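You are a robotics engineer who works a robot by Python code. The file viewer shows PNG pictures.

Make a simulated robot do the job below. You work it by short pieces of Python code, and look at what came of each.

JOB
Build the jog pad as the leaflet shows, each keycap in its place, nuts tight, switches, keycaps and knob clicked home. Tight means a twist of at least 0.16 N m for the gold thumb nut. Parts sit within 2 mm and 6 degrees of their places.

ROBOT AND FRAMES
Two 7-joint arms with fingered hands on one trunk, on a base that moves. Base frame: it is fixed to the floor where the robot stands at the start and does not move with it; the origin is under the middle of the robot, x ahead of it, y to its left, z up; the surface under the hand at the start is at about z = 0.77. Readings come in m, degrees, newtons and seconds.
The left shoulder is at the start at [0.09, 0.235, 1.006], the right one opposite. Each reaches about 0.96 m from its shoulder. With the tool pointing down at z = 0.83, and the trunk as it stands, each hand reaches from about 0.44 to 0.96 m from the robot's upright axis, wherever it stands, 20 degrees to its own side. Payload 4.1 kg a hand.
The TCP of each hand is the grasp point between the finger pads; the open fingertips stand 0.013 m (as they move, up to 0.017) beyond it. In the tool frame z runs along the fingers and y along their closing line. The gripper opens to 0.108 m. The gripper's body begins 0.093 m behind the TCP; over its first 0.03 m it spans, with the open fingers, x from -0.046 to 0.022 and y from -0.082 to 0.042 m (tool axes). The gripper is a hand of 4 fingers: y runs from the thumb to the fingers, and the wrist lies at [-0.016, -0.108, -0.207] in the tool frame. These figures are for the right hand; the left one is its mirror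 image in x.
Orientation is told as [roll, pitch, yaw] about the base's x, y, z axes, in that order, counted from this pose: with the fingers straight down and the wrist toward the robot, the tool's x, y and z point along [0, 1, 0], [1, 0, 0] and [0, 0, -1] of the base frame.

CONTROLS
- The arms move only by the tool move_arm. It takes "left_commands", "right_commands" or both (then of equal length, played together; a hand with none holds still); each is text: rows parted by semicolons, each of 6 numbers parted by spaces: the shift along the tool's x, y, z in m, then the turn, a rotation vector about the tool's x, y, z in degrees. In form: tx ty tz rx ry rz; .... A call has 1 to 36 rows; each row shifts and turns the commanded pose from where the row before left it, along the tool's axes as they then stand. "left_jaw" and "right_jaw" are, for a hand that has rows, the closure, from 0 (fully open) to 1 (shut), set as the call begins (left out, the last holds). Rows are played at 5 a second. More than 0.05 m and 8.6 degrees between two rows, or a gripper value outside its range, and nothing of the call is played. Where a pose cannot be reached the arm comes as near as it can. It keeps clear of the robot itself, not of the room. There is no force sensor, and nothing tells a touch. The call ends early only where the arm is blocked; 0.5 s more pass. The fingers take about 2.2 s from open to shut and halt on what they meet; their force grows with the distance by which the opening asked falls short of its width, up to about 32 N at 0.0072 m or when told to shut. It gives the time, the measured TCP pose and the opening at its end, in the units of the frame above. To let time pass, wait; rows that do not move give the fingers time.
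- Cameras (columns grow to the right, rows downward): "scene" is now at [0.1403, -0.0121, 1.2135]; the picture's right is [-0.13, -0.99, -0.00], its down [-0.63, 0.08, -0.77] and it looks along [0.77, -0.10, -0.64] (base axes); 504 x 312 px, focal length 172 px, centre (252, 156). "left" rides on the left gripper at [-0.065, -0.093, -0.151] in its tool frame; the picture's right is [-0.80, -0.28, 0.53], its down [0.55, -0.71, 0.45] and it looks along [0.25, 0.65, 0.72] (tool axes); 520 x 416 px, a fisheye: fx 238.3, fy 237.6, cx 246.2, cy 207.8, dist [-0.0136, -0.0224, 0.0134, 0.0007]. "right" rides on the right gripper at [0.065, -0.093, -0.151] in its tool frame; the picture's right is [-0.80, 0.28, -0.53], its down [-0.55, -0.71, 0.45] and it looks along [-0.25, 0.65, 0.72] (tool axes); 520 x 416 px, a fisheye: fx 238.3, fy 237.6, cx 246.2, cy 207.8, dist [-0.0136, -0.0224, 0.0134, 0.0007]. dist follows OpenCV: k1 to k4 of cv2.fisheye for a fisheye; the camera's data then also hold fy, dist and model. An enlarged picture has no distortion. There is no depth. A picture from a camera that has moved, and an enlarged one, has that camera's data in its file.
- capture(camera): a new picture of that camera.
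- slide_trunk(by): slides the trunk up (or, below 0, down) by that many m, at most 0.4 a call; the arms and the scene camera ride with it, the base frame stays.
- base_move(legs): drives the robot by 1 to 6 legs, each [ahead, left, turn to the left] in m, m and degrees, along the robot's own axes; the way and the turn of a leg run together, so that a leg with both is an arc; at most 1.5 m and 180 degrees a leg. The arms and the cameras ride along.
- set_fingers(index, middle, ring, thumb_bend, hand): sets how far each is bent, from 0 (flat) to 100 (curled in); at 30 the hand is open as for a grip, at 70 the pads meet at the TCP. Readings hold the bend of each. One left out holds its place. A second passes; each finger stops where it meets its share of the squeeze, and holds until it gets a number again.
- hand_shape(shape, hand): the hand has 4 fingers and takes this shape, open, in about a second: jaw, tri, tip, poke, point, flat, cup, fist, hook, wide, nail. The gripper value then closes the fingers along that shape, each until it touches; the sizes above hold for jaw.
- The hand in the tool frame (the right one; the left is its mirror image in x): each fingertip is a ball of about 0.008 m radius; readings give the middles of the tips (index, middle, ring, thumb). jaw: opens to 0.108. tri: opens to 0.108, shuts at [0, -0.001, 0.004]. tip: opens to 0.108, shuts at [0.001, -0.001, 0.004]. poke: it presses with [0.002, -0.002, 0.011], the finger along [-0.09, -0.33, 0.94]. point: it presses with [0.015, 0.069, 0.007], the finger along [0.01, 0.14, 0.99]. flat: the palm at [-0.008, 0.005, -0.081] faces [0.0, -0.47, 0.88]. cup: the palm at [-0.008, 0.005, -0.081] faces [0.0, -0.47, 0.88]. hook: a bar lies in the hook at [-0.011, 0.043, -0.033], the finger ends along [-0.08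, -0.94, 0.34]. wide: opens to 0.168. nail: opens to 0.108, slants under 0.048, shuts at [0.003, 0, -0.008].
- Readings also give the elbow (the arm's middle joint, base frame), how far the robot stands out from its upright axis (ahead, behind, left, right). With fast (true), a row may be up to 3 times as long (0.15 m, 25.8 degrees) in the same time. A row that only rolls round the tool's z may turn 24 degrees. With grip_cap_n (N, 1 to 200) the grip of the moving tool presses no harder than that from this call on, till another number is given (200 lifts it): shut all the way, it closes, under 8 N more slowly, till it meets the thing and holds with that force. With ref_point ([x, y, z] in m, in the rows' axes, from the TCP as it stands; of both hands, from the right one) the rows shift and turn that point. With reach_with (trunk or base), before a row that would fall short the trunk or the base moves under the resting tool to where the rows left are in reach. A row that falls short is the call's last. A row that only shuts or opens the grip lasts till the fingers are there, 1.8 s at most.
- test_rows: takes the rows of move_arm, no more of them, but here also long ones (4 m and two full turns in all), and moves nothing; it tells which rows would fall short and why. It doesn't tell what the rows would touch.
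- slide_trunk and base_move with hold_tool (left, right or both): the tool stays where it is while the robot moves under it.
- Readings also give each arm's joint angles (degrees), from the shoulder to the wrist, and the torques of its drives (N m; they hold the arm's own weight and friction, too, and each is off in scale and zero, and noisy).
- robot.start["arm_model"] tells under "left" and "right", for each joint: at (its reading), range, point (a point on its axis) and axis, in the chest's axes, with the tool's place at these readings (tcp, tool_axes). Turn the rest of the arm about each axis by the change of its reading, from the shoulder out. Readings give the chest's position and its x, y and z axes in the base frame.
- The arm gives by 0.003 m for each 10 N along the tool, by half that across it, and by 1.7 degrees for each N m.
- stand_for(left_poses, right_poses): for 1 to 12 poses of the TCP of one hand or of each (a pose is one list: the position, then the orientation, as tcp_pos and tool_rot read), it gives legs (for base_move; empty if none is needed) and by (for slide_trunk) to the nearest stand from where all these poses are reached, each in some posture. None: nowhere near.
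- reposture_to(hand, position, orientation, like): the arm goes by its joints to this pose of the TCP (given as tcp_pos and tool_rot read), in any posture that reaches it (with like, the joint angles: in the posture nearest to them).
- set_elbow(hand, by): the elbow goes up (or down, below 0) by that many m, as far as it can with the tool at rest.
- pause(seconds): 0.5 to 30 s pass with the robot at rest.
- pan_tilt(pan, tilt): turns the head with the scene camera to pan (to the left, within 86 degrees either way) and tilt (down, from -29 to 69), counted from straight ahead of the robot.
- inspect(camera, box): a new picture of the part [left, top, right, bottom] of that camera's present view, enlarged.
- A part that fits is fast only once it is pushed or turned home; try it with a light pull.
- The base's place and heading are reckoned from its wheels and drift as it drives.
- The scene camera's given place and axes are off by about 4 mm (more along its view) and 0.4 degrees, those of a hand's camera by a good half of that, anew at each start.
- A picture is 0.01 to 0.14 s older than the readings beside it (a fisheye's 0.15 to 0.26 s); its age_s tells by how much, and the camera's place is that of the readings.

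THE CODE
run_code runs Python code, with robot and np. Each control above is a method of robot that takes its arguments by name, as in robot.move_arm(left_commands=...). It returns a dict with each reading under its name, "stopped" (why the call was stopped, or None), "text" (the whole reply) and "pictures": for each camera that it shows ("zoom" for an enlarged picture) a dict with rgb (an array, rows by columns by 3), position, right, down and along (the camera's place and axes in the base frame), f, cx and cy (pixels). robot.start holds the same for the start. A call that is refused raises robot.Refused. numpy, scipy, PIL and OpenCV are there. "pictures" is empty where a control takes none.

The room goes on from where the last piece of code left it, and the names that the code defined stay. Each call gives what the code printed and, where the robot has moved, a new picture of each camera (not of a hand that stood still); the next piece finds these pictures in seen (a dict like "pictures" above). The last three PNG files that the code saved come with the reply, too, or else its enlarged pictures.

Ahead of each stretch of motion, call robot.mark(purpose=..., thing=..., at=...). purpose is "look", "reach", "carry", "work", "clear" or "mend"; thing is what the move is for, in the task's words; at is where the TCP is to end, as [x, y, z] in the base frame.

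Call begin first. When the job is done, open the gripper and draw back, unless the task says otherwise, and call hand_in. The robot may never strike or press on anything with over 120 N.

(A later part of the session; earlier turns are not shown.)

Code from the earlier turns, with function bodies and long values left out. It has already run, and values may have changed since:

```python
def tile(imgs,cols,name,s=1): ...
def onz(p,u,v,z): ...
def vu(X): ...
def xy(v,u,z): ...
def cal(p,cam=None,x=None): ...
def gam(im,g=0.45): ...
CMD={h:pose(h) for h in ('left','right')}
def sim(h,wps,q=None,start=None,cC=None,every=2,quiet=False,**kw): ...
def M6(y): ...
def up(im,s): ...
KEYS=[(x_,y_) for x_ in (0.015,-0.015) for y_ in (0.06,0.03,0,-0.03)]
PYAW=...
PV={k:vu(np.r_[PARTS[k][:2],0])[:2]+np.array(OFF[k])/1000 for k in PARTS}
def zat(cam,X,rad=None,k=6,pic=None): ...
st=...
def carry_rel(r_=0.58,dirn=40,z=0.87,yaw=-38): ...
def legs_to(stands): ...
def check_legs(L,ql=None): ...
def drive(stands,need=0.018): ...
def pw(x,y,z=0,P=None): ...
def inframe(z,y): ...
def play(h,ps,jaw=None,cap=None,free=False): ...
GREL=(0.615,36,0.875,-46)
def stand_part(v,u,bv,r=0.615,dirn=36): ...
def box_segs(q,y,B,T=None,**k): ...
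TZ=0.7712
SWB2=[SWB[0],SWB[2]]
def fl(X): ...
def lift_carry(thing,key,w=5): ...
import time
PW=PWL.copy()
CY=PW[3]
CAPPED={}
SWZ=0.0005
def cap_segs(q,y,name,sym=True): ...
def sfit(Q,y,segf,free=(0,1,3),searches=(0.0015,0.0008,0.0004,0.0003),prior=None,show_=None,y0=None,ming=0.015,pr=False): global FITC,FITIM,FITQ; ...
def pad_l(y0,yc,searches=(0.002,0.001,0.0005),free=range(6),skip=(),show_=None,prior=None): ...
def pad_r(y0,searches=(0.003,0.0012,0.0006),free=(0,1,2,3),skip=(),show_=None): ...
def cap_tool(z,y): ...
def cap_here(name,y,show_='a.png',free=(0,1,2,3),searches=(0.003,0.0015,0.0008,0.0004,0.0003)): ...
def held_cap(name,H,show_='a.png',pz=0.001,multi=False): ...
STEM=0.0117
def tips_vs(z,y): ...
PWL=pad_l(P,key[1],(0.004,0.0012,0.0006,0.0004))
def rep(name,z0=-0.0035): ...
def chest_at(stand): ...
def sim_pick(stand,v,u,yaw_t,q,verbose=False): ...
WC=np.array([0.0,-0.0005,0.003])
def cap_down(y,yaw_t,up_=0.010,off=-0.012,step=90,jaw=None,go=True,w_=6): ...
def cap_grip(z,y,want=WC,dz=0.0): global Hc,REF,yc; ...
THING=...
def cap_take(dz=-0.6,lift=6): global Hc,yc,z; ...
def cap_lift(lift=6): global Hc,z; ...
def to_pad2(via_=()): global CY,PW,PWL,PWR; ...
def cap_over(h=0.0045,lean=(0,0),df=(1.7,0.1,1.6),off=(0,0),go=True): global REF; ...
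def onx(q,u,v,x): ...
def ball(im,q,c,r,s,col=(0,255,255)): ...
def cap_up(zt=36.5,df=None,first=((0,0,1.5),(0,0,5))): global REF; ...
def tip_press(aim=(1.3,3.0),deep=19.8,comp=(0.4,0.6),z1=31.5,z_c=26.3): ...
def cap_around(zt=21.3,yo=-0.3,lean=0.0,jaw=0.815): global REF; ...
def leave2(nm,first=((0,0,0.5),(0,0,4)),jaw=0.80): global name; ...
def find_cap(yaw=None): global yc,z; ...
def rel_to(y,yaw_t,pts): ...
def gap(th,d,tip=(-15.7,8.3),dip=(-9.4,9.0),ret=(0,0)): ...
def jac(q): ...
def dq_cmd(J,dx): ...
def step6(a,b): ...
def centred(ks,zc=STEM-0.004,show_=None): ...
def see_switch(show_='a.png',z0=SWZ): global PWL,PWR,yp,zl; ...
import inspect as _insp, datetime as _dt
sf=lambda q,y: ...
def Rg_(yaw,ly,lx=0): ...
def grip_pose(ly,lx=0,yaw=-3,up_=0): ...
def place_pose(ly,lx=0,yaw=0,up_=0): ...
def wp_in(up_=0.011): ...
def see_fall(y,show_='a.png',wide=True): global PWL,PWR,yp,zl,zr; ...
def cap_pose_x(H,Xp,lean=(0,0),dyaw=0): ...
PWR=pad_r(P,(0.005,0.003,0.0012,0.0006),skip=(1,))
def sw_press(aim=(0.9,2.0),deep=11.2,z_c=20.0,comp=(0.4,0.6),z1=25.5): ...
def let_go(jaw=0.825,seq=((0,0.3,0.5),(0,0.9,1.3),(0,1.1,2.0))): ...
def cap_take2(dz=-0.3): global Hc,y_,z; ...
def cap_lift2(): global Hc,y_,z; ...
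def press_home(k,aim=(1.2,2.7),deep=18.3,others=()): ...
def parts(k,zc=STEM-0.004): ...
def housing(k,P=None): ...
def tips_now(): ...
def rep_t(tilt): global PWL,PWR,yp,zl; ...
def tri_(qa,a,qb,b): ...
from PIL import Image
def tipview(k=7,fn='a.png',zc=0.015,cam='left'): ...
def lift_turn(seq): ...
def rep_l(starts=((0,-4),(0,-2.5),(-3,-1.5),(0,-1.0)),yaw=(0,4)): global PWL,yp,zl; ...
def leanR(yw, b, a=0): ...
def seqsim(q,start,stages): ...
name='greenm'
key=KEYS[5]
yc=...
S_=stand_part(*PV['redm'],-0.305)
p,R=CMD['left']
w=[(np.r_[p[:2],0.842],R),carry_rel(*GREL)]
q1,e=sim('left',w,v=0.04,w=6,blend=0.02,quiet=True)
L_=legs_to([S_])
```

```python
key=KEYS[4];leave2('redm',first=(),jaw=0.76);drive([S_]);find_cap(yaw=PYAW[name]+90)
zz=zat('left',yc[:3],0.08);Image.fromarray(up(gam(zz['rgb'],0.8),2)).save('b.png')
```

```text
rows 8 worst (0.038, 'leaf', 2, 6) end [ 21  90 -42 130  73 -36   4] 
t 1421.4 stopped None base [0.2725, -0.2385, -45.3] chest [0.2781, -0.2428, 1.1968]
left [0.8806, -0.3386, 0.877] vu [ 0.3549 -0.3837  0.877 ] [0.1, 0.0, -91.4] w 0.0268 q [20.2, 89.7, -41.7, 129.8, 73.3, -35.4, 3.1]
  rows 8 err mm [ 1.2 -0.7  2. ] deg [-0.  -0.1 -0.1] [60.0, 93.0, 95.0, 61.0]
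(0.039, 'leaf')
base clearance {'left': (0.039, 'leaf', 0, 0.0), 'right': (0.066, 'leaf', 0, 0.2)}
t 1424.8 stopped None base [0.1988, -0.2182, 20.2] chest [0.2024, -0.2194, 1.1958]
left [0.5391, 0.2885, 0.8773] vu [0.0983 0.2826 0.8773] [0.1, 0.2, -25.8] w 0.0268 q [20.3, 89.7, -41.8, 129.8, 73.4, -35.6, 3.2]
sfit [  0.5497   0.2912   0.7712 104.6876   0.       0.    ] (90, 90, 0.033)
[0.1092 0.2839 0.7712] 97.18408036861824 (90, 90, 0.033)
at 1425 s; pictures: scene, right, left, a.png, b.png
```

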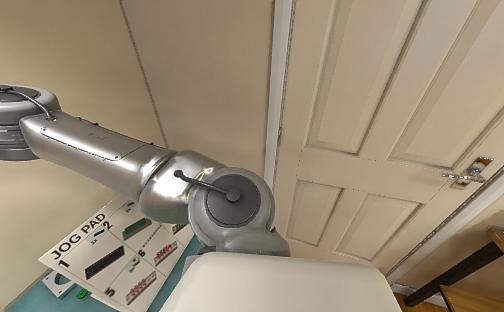

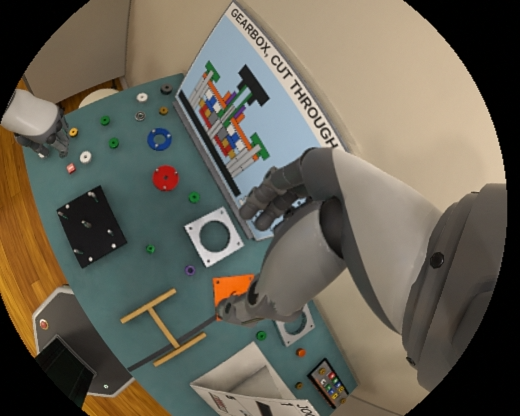

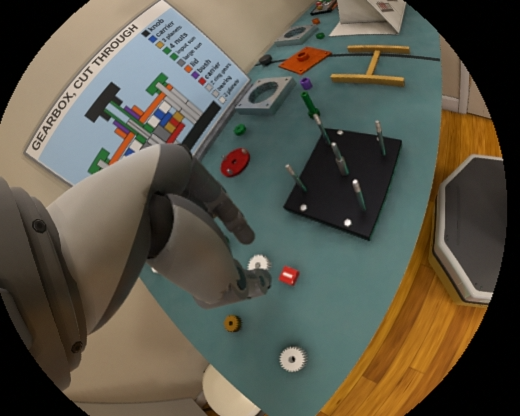

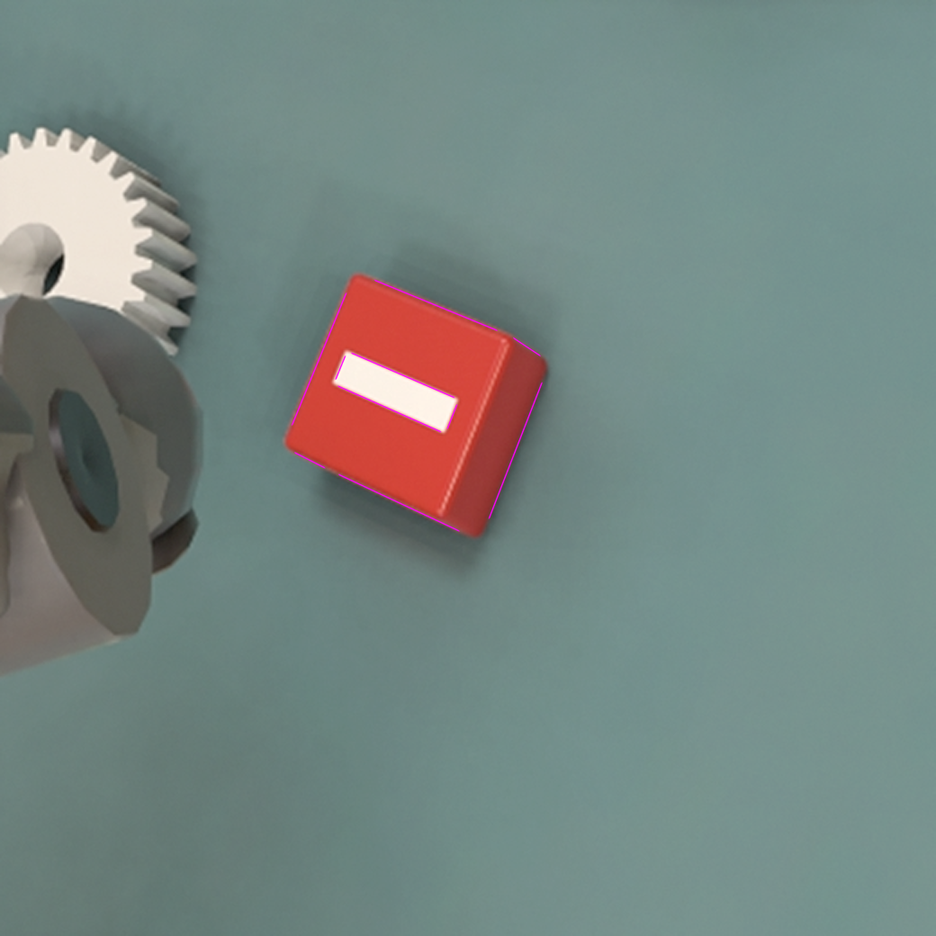

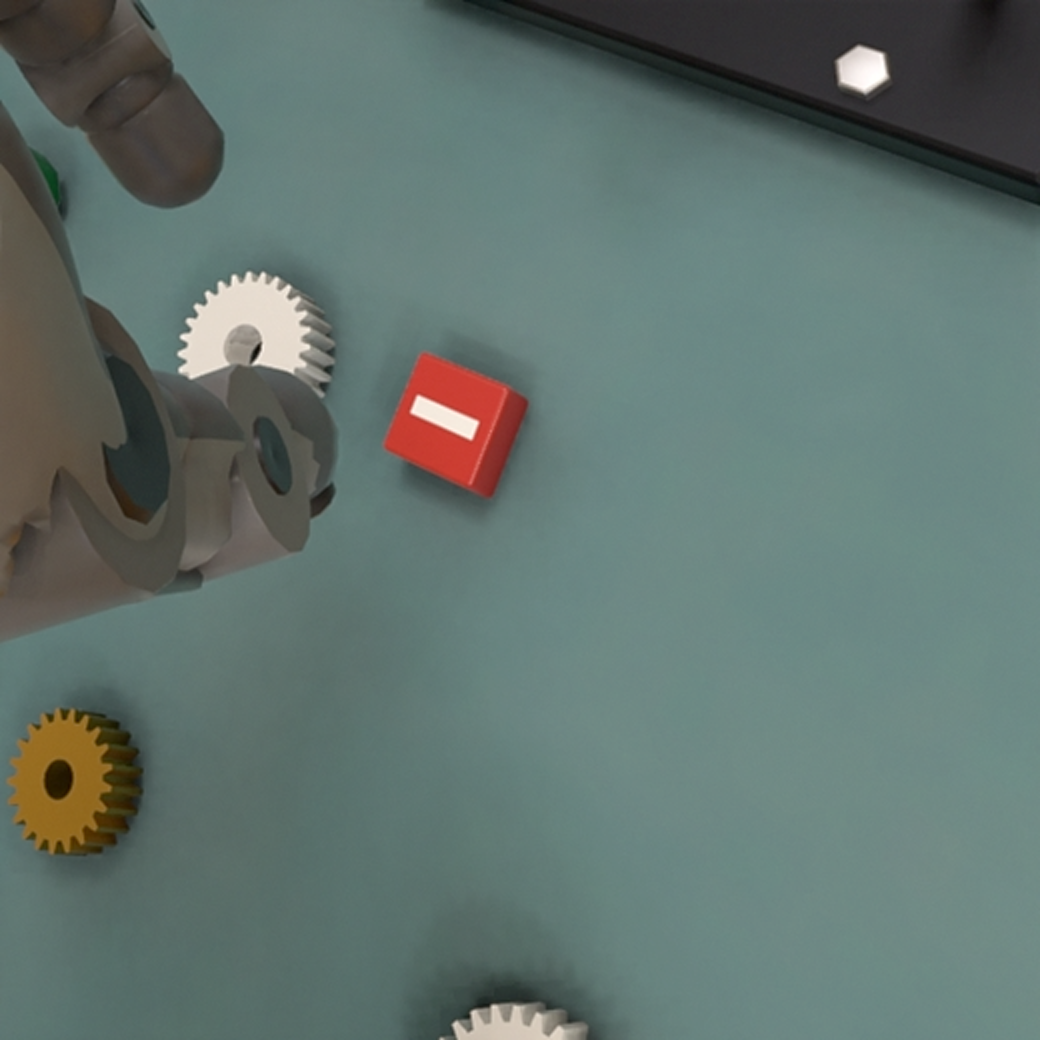

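```python
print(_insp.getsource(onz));q=cal(zz);M=M6(yc)
for h in (0.006,0.008,0.010,0.012):
    P_=np.array([(onz(q,np.array(uv)/2,TZ+h)-yc[:3])@M for uv in [(252,272),(213,291),(178,355),(290,285),(308,343),(243,344)]])[:,:2]*1000
    A=np.c_[2*P_[:5],np.ones(5)];s=np.linalg.lstsq(A,(P_[:5]**2).sum(1),rcond=None)[0];print(h,'centre',np.round(s[:2],1),'r %.1f'%np.sqrt(s[2]+s[:2]@s[:2]),'hole',np.round(P_[5],1))
print('foot',[np.round((onz(q,np.array(uv)/2,TZ)-yc[:3])@M*1000,1) for uv in [(335,343),(332,325),(334,361),(326,310),(331,380)]])
```

```text
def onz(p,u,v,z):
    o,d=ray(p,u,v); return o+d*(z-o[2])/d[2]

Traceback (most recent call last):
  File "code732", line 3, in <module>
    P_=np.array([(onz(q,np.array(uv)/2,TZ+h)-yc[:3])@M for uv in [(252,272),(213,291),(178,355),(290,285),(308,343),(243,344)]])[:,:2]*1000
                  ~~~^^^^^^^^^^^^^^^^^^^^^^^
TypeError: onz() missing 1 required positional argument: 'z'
at 1425 s; pictures: none, as the robot has not moved
```

```python
for h in (0.006,0.008,0.010,0.012):
    P_=np.array([(onz(q,uv[0]/2,uv[1]/2,TZ+h)-yc[:3])@M for uv in [(252,272),(213,291),(178,355),(290,285),(308,343),(243,344)]])[:,:2]*1000
    A=np.c_[2*P_[:5],np.ones(5)];s=np.linalg.lstsq(A,(P_[:5]**2).sum(1),rcond=None)[0];print(h,'centre',np.round(s[:2],1),'r %.1f'%np.sqrt(s[2]+s[:2]@s[:2]),'hole',np.round(P_[5],1))
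print('foot',[np.round((onz(q,uv[0]/2,uv[1]/2,TZ)-yc[:3])@M*1000,1) for uv in [(335,343),(332,325),(334,361),(326,310),(331,380)]])
```

```text
0.006 centre [  2.8 -45.8] r 14.3 hole [  2.4 -45.9]
0.008 centre [  2.8 -44.4] r 14.2 hole [  2.5 -44.6]
0.01 centre [  2.9 -43.1] r 14.1 hole [  2.6 -43.2]
0.012 centre [  3.  -41.7] r 14.0 hole [  2.7 -41.9]
foot [array([ -4.9, -31.1,   0. ]), array([ -7.8, -33.2,   0. ]), array([ -1.8, -29.8,   0. ]), array([-10. , -35.7,   0. ]), array([  1.6, -28.8,   0. ])]
at 1425 s; pictures: none, as the robot has not moved
```

```python
cap_down(yc,7,off=0,step=180,jaw=0.805);time.sleep(0.6);yc,z=cap_here(name,yc);print(tips_vs(z,yc))
```

```text
rows 10 worst (0.123, 'table', 0, 9) end [  7  69 -38 127  24 -57  57] 
t 1427.4 stopped None base [0.1989, -0.2182, 20.1] chest [0.2025, -0.2193, 1.1958]
left [0.551, 0.2911, 0.7928] vu [0.1104 0.2836 0.7928] [-0.1, 0.1, 14.8] w 0.0237 q [5.7, 67.6, -36.4, 127.3, 23.5, -57.2, 55.8]
  rows 10 err mm [ 0.8 -0.2 -1.3] deg [-0.12  0.07  0.11] [62.0, 93.0, 95.0, 62.0]
sfit [  0.5491   0.2916   0.7712 104.4636   0.       0.    ] (72, 66, 0.053)
  top in tool: by size [ 0.5 -1.6 12.7] by table [ 1.2 -0.6 14.3] yaw -0.1 (72, 71, 0.014) cmd z-TZ 22.9
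[[-1.8, -19.8, 19.5], [0.2, 18.1, 20.8]]
at 1427 s; pictures: scene, left, a.png
```

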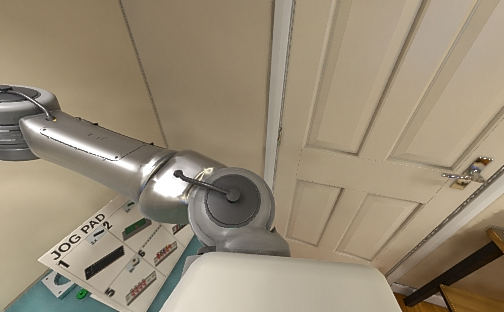

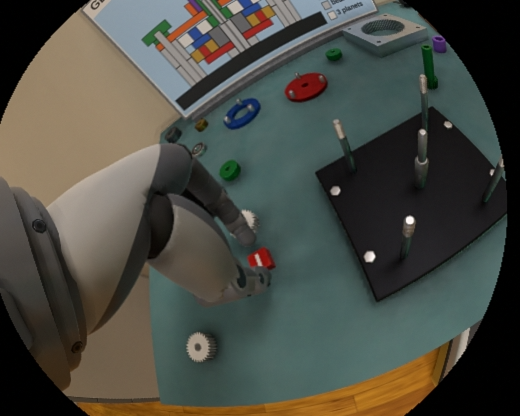

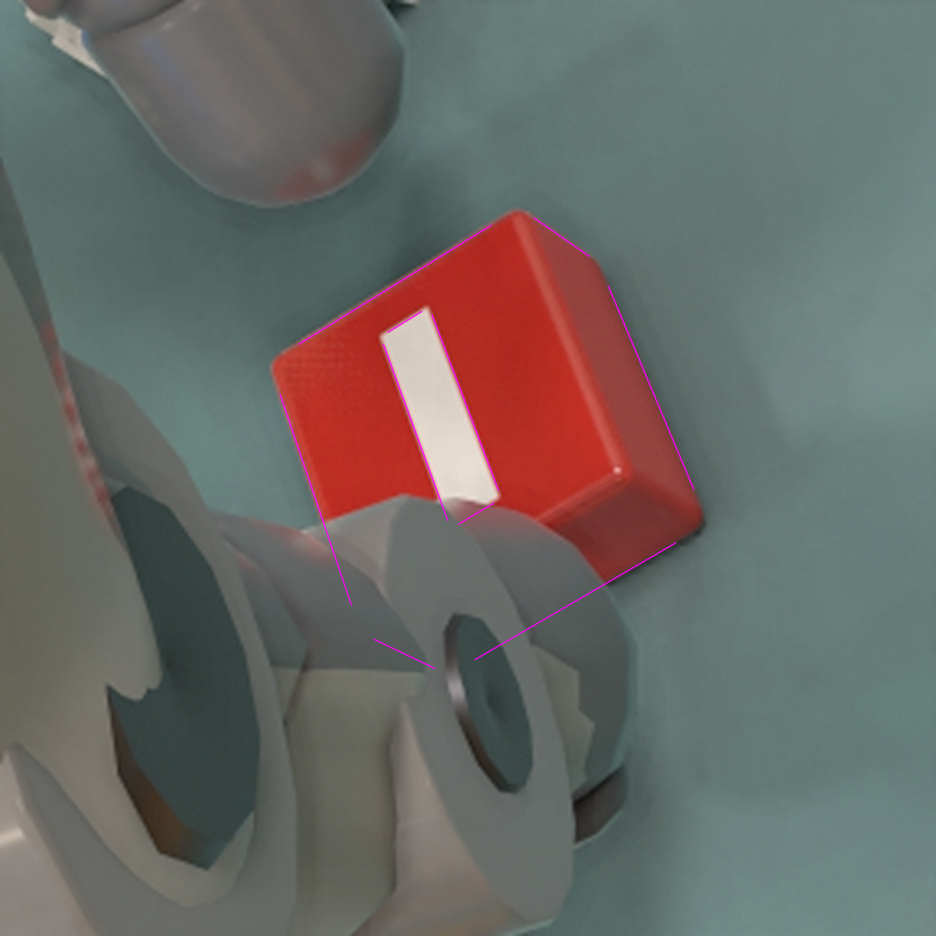

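```python
z=cap_grip(z,yc,want=WC+[0,0.0004,0],dz=-0.0003)
```

```text
step [ -1.2   0.4 -10.7] turn -0.1
t 1428.5 stopped None base [0.1989, -0.2182, 20.1] chest [0.2025, -0.2193, 1.1958]
left [0.5486, 0.2925, 0.7822] vu [0.1082 0.2853 0.7822] [-0.1, 0.1, 14.8] w 0.0237 q [5.0, 66.8, -36.7, 126.1, 22.4, -56.2, 55.4]
  rows 4 err mm [-0.4  0.7 -1.2] deg [-0.12  0.07  0.26] [62.0, 93.0, 95.0, 62.0]
sfit [  0.5482   0.2907   0.7712 104.5951   0.       0.    ] (82, 79, 0.037)
  top in tool: by size [-1.5 -0.2  2.7] by table [-1.3  0.1  3.3] yaw -0.1 (82, 79, 0.014) cmd z-TZ 12.2
  tips [[0.3, -18.7, 9.0], [2.4, 19.2, 10.3]] F [-0.1  0.8  1.1]
at 1429 s; pictures: scene, left, a.png
```

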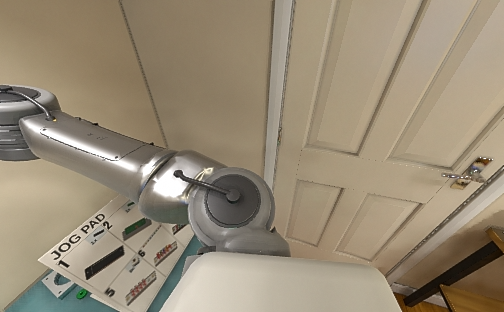

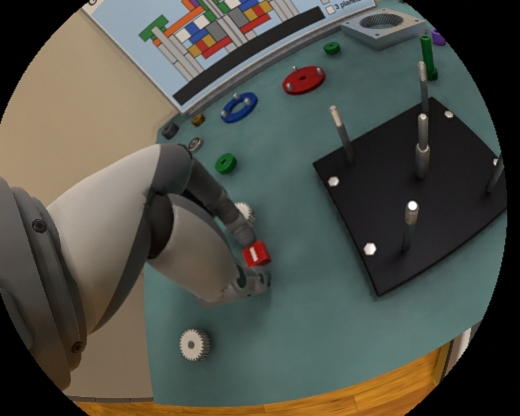

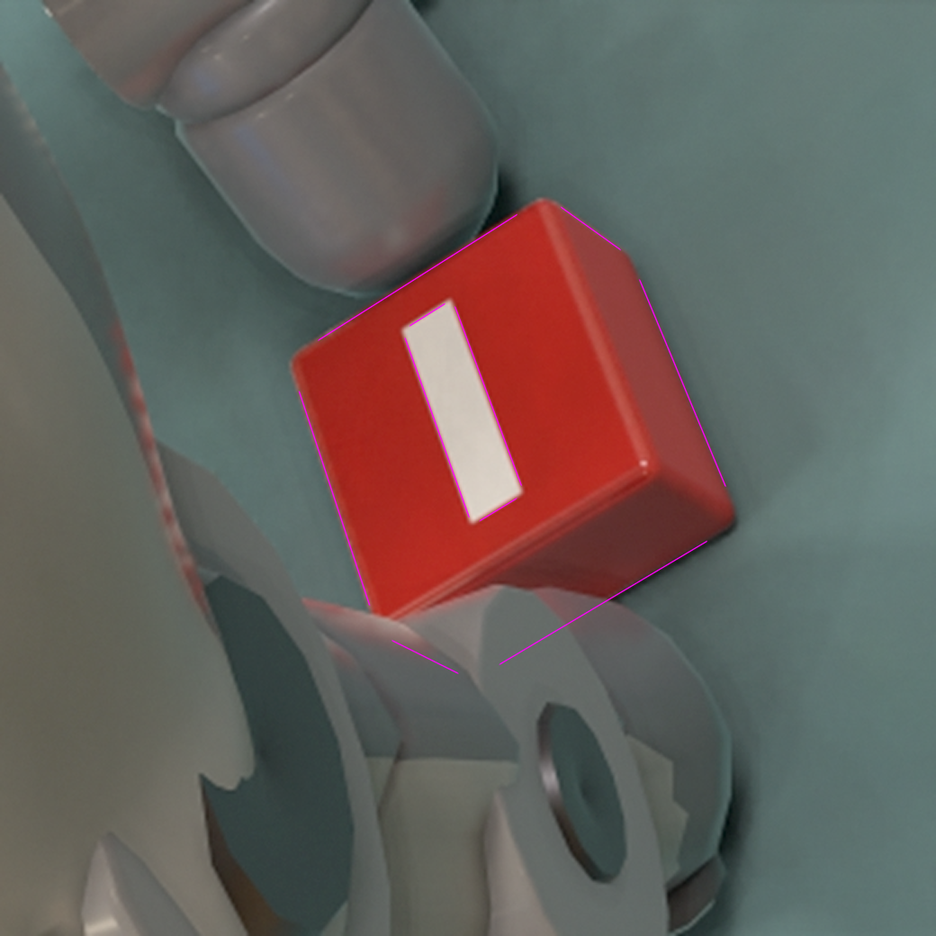

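```python
p0,R0=CMD['left'];M=cap_tool(z,yc)[1];play('left',[(p0+R0@[-0.0011,0,0.0002],R0)]*5,jaw=1.0,cap=5);time.sleep(0.3);t=np.array(st['left_fingertips'])[[0,3]]
H=cap_tool(z,yc)[0].copy();H[1]=t[:,1].mean();H[0]+=0.001;y_,Hc,z=held_cap(name,(H,M),pz=0.0005,multi=True);print('  tips',tips_vs(z,y_))
cap_lift2()
```

```text
t 1430.5 stopped None base [0.1989, -0.2182, 20.1] chest [0.2025, -0.2194, 1.1958]
left [0.5487, 0.292, 0.7821] vu [0.1082 0.2848 0.7821] [-0.1, 0.1, 14.8] w 0.0175 q [5.0, 66.7, -36.8, 126.2, 22.3, -56.2, 55.4]
  rows 5 err mm [-0.6  1.3 -1.1] deg [-0.12  0.07  0.26] [64.0, 99.0, 100.0, 64.0]
  top in tool [-1.  -0.7  2.1] yaw -0.3 axis in tool [0.2 0.5] (70, 63, 0.022) tips [[-1.9, 15.5, 3.1], [-0.4, -14.9, 2.2]]
  tips [[-0.8, -16.2, 9.0], [0.5, 14.2, 9.7]]
t 1431.6 stopped None base [0.1989, -0.2182, 20.1] chest [0.2025, -0.2193, 1.1958]
left [0.5488, 0.2918, 0.7887] vu [0.1083 0.2846 0.7887] [-0.1, 0.1, 14.8] w 0.0162 q [5.1, 67.2, -36.5, 126.8, 22.9, -56.7, 55.6]
  rows 3 err mm [-0.5  1.1 -0.5] deg [-0.12  0.07  0.26] [65.0, 100.0, 100.0, 65.0]
  top in tool [-0.9 -0.9  2.4] yaw -0.6 axis in tool [ 0.3 -1. ] (68, 65, 0.021) tips [[-1.9, 15.5, 3.1], [-0.4, -14.9, 2.2]]
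  tips [[-0.8, -16.4, 8.9], [0.4, 14.0, 10.3]] above table 6.3
at 1432 s; pictures: scene, left, a.png
```

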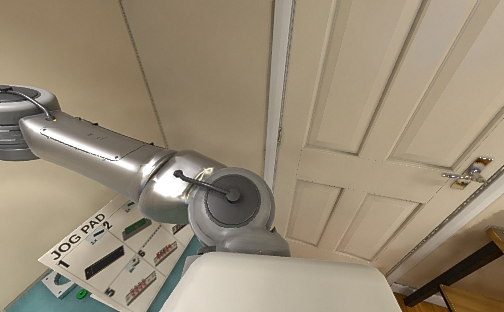

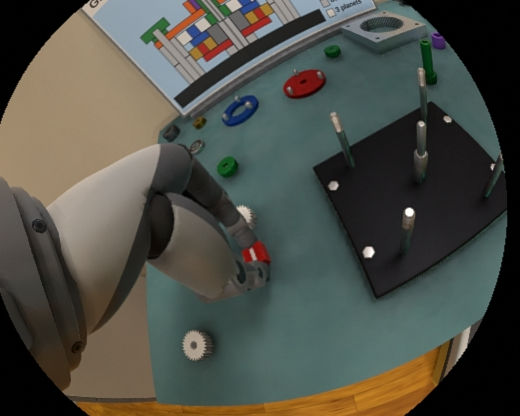

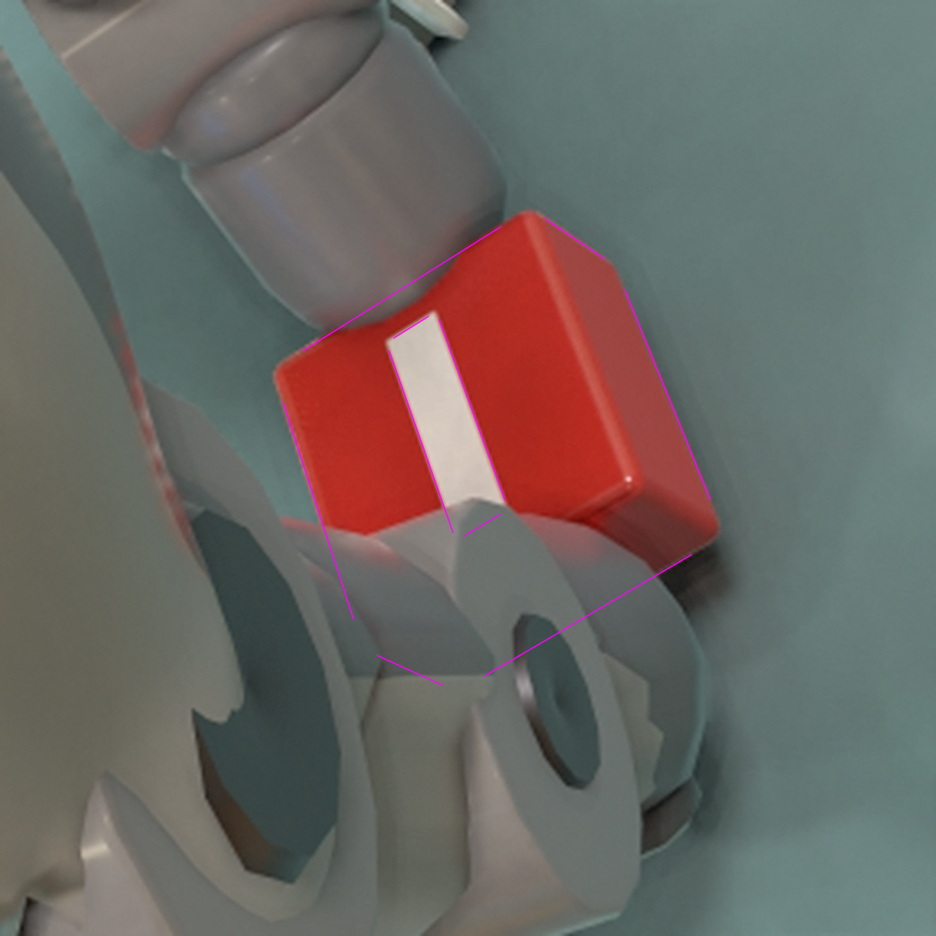

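```python
lift_carry(THING[name],key);time.sleep(0.3);y_,Hc,z=held_cap(name,Hc,pz=0.0003)
if FITQ[1]>45 and abs(Hc[0][2]-0.0024)<0.0015:
    to_pad2();y_,Hc,z=held_cap(name,Hc,pz=0.0003);print(np.round(vu(PW[:3]),4),CY)
```

```text
rows 11 worst (0.13, 'table', 0, 0) end [ 23  90 -44 129  75 -35   2] 
t 1434.3 stopped None base [0.1989, -0.2182, 20.1] chest [0.2026, -0.219, 1.1958]
left [0.5407, 0.2941, 0.8743] vu [0.1006 0.288  0.8743] [0.3, -0.2, -25.8] w 0.0156 q [21.4, 90.0, -43.6, 129.1, 73.8, -34.2, 2.4]
  rows 11 err mm [-1.2  1.8 -0.7] deg [ 0.18 -0.31  0.1 ] [64.0, 100.0, 100.0, 65.0]
  top in tool [-0.9 -0.8  2.7] yaw -0.7 axis in tool [ 0.2 -2.3] (66, 63, 0.015) tips [[-1.9, 15.5, 3.1], [-0.4, -14.9, 2.2]]
base clearance {'left': (0.037, 'leaf', 0, 1.0), 'right': (0.065, 'leaf', 0, 0.7)}
t 1438.1 stopped None base [0.2738, -0.2487, -45.2] chest [0.2806, -0.2494, 1.1967]
left [0.885, -0.3426, 0.8746] vu [ 0.3588 -0.3883  0.8746] [0.0, -0.1, -91.2] w 0.0165 q [21.6, 89.9, -43.6, 129.0, 74.2, -34.4, 2.3]
moved [2.7 2.2 0.5 0.1] (1604, 1144, 0.088)
anchor [ 0.4804 -0.0032  0.    ] 7.61
  top in tool [-0.6 -0.8  2.4] yaw -0.8 axis in tool [ 0.3 -1.6] (66, 62, 0.023) tips [[-1.9, 15.5, 3.1], [-0.4, -14.9, 2.2]]
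[ 0.3998 -0.6059  0.788 ] 10.159624595144319
at 1438 s; pictures: scene, right, left, b.png, a.png
```

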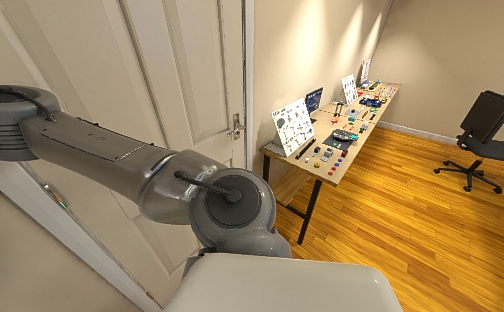

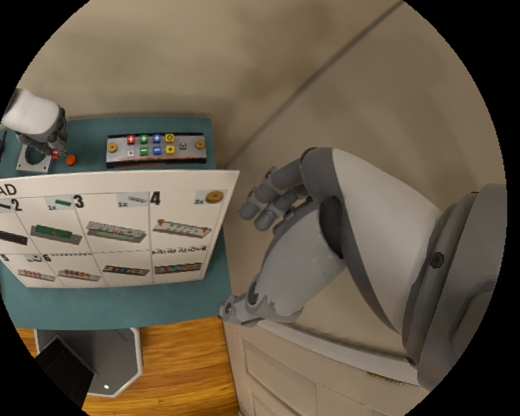

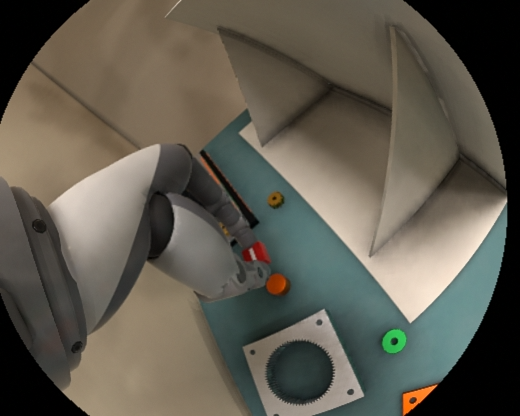

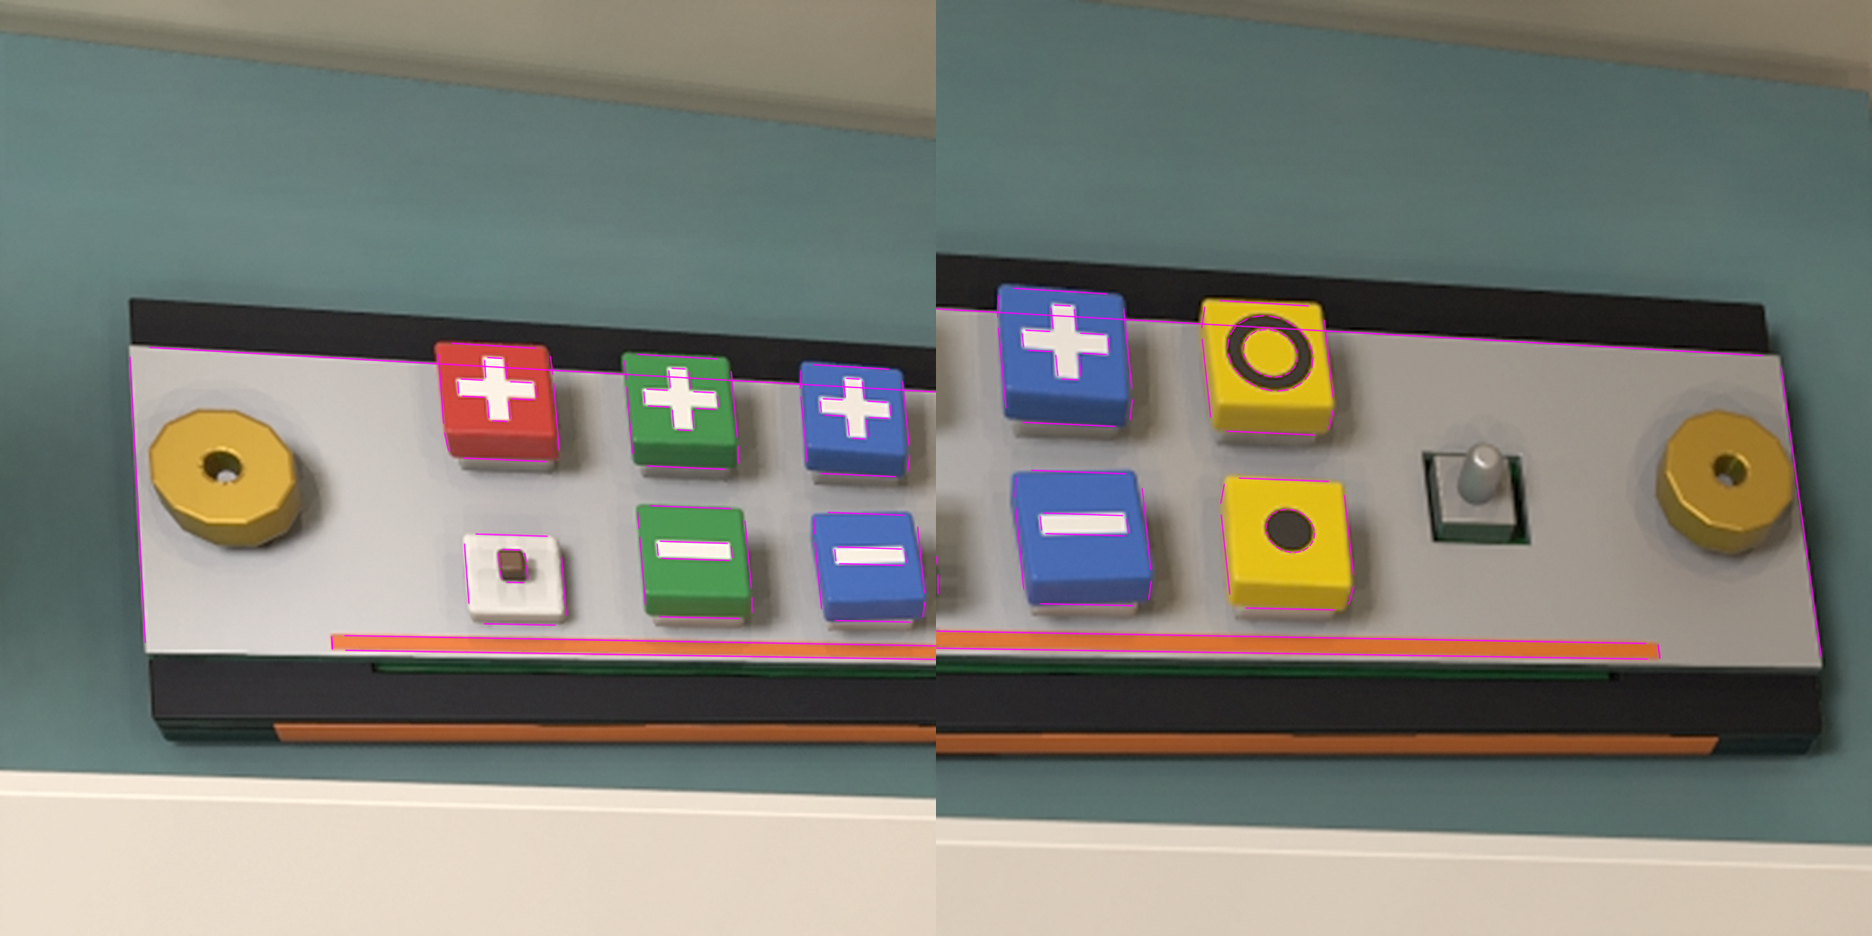

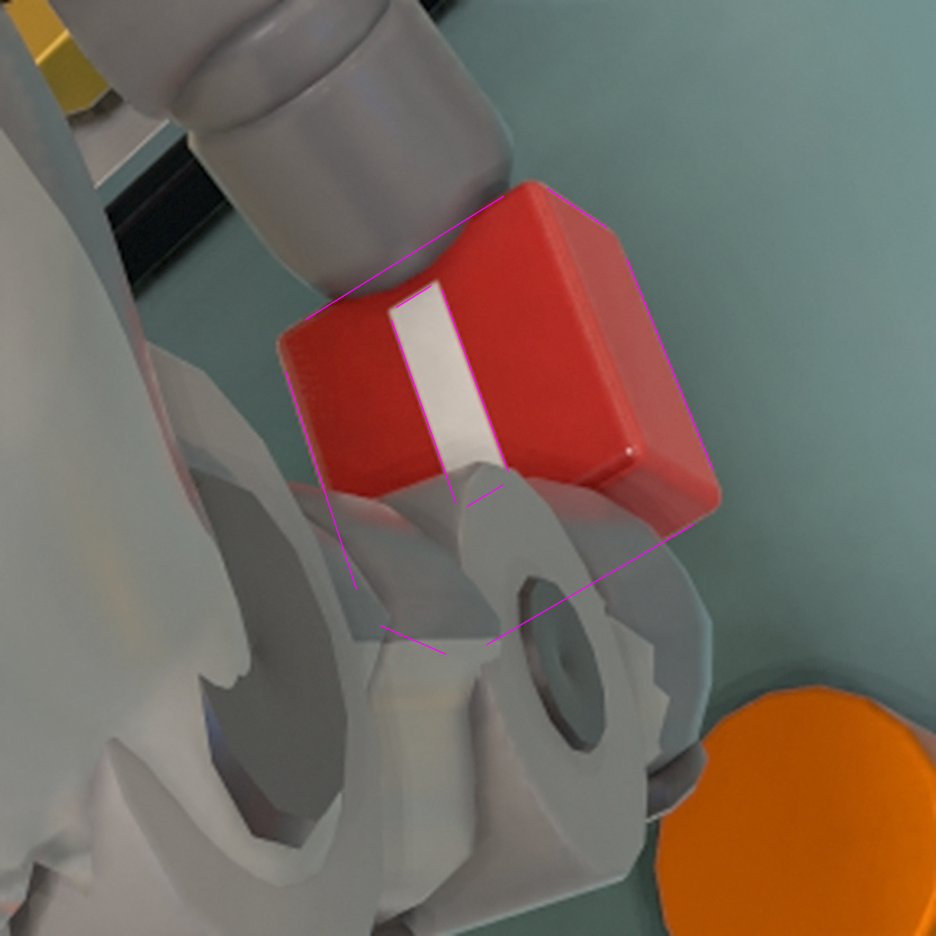

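```python
ZKN=[zat('left',xy(*PV['knob'],TZ+0.008),0.03),zat('right',xy(*PV['knob'],TZ+0.008),0.03)]
def centredR(ks=range(8)):
    for k in ks:
        kk=KEYS[k];q=inframe(zat('right',pw(*kk,0.010,PWR),k=12),PWR);sf=(lambda q,y:cap_segs(q,y,CAPPED[k])) if k in CAPPED else (lambda q,y:box_segs(q,y,SWB2,hide={}))
        y=sfit([q],[*kk,STEM-0.004 if k in CAPPED else SWZ,0,0,0],sf,free=(0,1,3),searches=(0.0008,0.0005,0.0003));print(k,CAPPED.get(k,'switch'),np.round((y[:2]-kk)*1000,2),'yaw %.1f'%y[3],FITQ)
centredR()
tile([up(gam(z_['rgb'],0.8),2) for z_ in ZKN],2,'b.png',0.8)
cap_over(h=0.0045,lean=(0,13),df=(-1.3,-2.8,2.5),off=(0,1.0))
```

```text
0 redp [0.13 0.08] yaw 1.5 (96, 83, 0.037)
1 greenp [0.08 0.05] yaw 0.8 (96, 90, 0.051)
2 bluep [0.05 0.06] yaw -2.2 (96, 83, 0.048)
3 yring [0.07 0.07] yaw 1.1 (96, 93, 0.043)
4 switch [-0.27  0.11] yaw 1.7 (51, 30, 0.122)
5 greenm [0.04 0.13] yaw -0.3 (90, 90, 0.052)
6 bluem [0.05 0.05] yaw 3.4 (90, 78, 0.058)
7 ydot [0.04 0.07] yaw -1.8 (80, 76, 0.03)
rows 7 worst (0.041, 'leaf', 2, 0) end [ 26  62 -44 111  47 -37  19] 
t 1440.2 stopped None base [0.2738, -0.2487, -45.2] chest [0.2799, -0.2483, 1.1948]
left [0.9338, -0.4892, 0.8132] vu [ 0.3851 -0.5417  0.8132] [0.0, -11.3, -78.9] w 0.0165 q [25.0, 61.9, -43.4, 110.3, 47.3, -36.5, 18.6]
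  rows 7 err mm [ 1.4 -0.7 -0.7] deg [-0.04  0.06  0.1 ] [64.0, 100.0, 100.0, 65.0]
  CAP [1.98 2.58 1.93] yaw 0.3 axis [-0. 12.] | mono [1.92 2.69 2.06] (66, 60, 0.027) right dx,dy [ 0.07 -0.23] (72, 67, 0.058) dz -0.26 top in tool [-0.5 -0.8  2.5] pad (564, 522, 0.081)
  F [0. 0. 0.] tips [[-14.1, 48.5, 25.8], [-13.1, 78.6, 20.9]]
  tool in plate [-12.49  64.38  25.91] cmd [-13.08  65.68  25.89] diff [ 0.59 -1.3   0.01] PWL [-0.82  0.91 -1.11] [10.2  0.1 -0.1]
(0.066, 'leaf')
at 1440 s; pictures: scene, left, b.png, a.png
```

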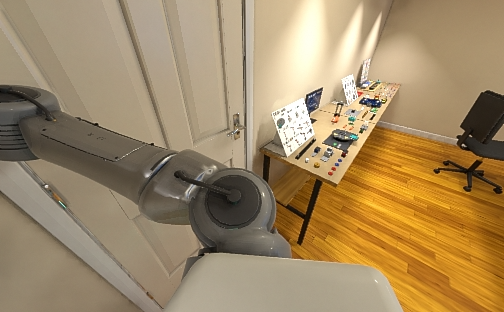

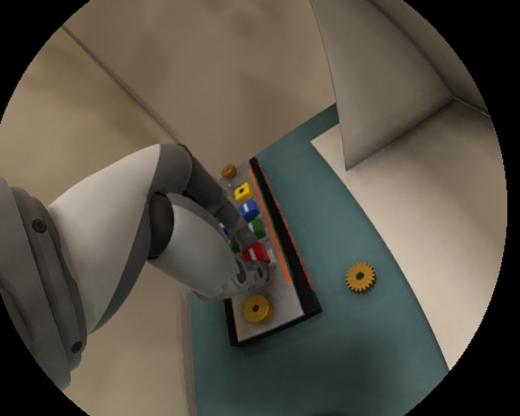

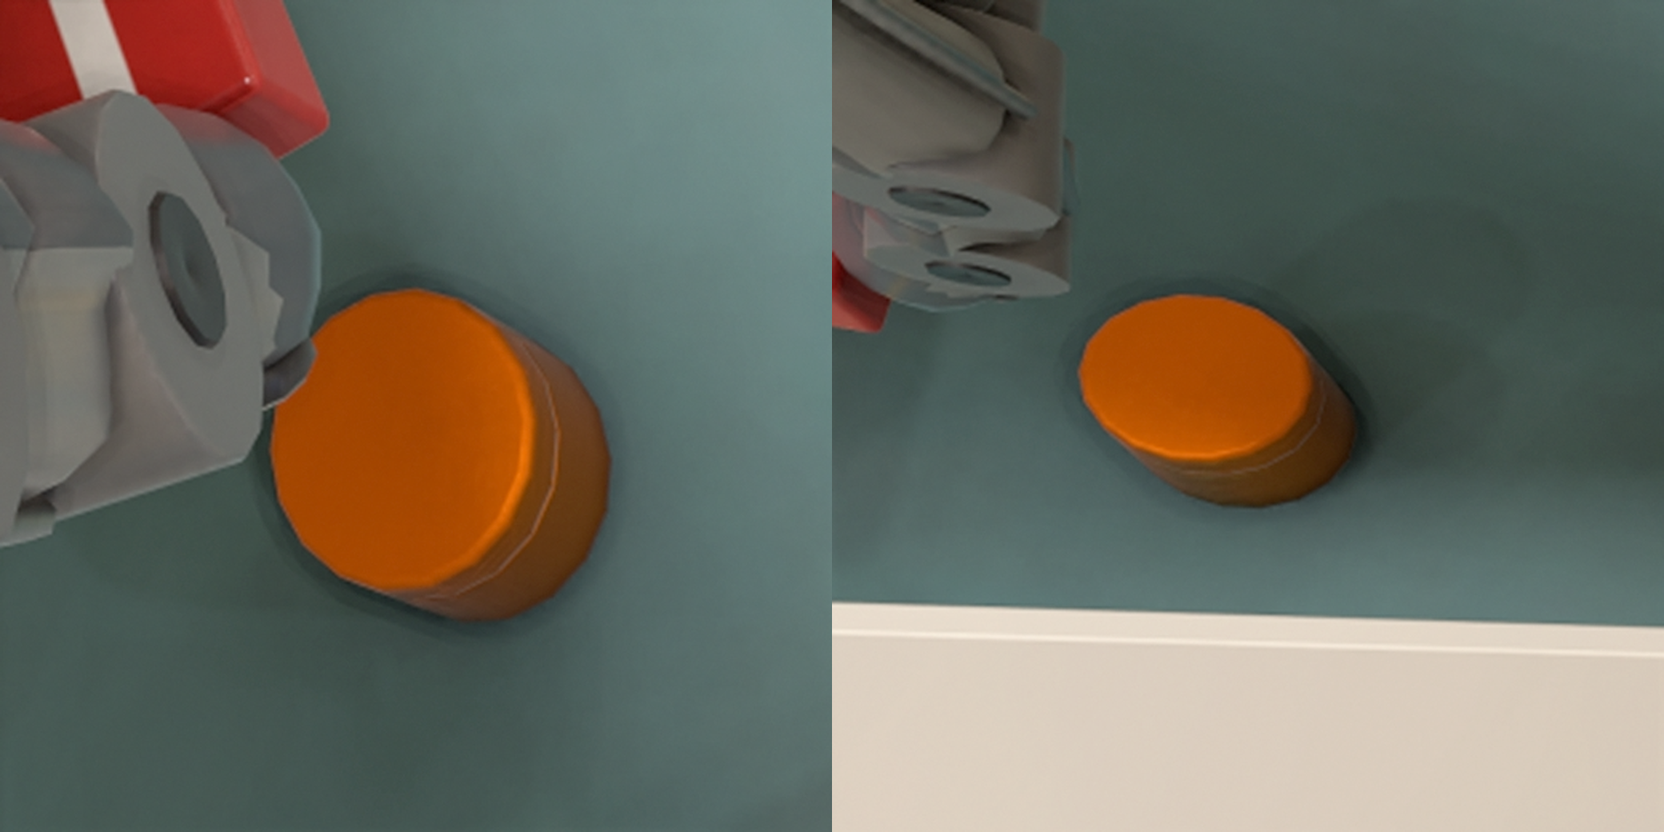

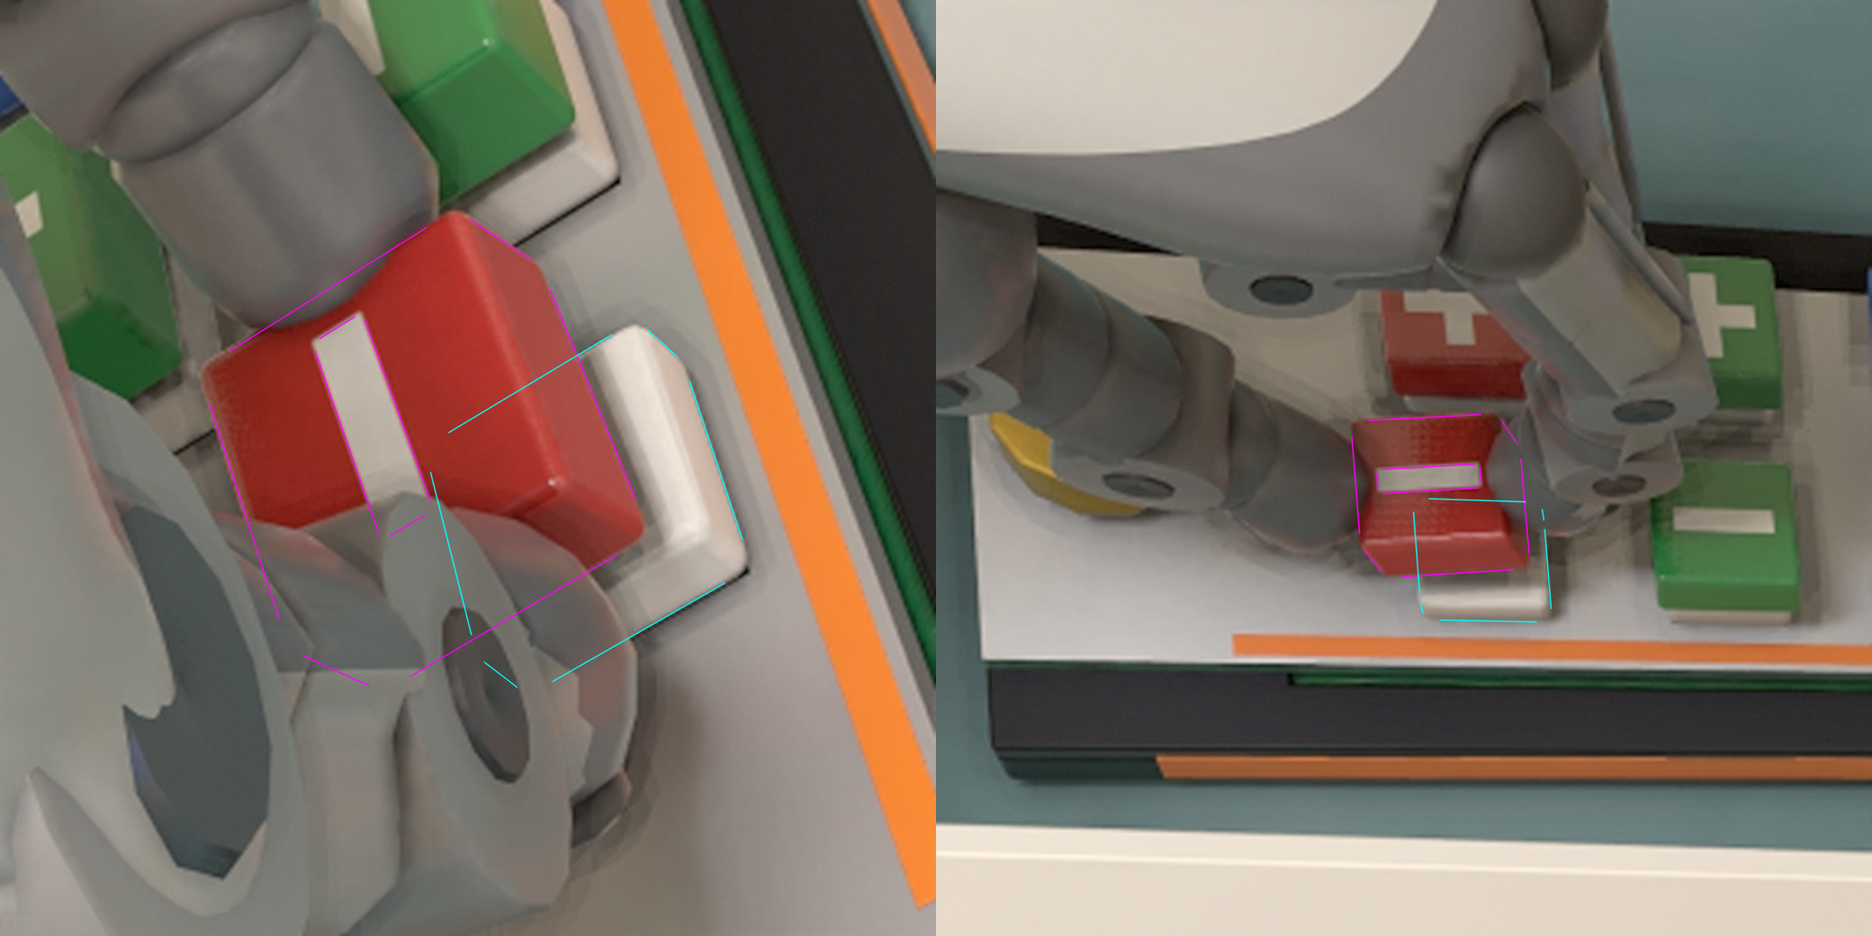

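```python
ims=[housing(4),housing(5)];tile(ims,2,'b.png',0.7)
q=inframe(zat('left',pw(*key,0.006,PWL),k=12),PWL);y0=np.array([*key,SWZ,0,0,0]);print([(np.round(s[0]*1000,1),np.round(s[1]*1000,1)) for s in box_segs(q,y0,SWB2[:1],hide={})])
y=sfit([q],y0,lambda q,y:box_segs(q,y,SWB2[:1],hide={}),free=(0,1,3),searches=(0.0005,0.0003));print(np.round((y[:2]-key)*1000,2),y[3],FITQ)
```

```text
4 housing [0.   0.03] (17, 17, 0.004)
5 housing [0.   0.06] (19, 18, 0.005)
[(array([-5.8,  7.6,  0.3]), array([5.8, 7.6, 0.3])), (array([7.6, 7.3, 1.1]), array([7.6, 7.3, 4.5])), (array([7.6, 5.8, 5.2]), array([ 7.6, -5.8,  5.2])), (array([ 5.8, -7.5,  5.4]), array([-5.8, -7.5,  5.4])), (array([-7.7, -7.2,  4.5]), array([-7.7, -7.2,  1.1])), (array([-7.7, -5.8,  0.5]), array([-7.7,  5.8,  0.5]))]
[0.   0.06] 0.08648686708087407 (25, 23, 0.017)
at 1440 s; pictures: b.png
```

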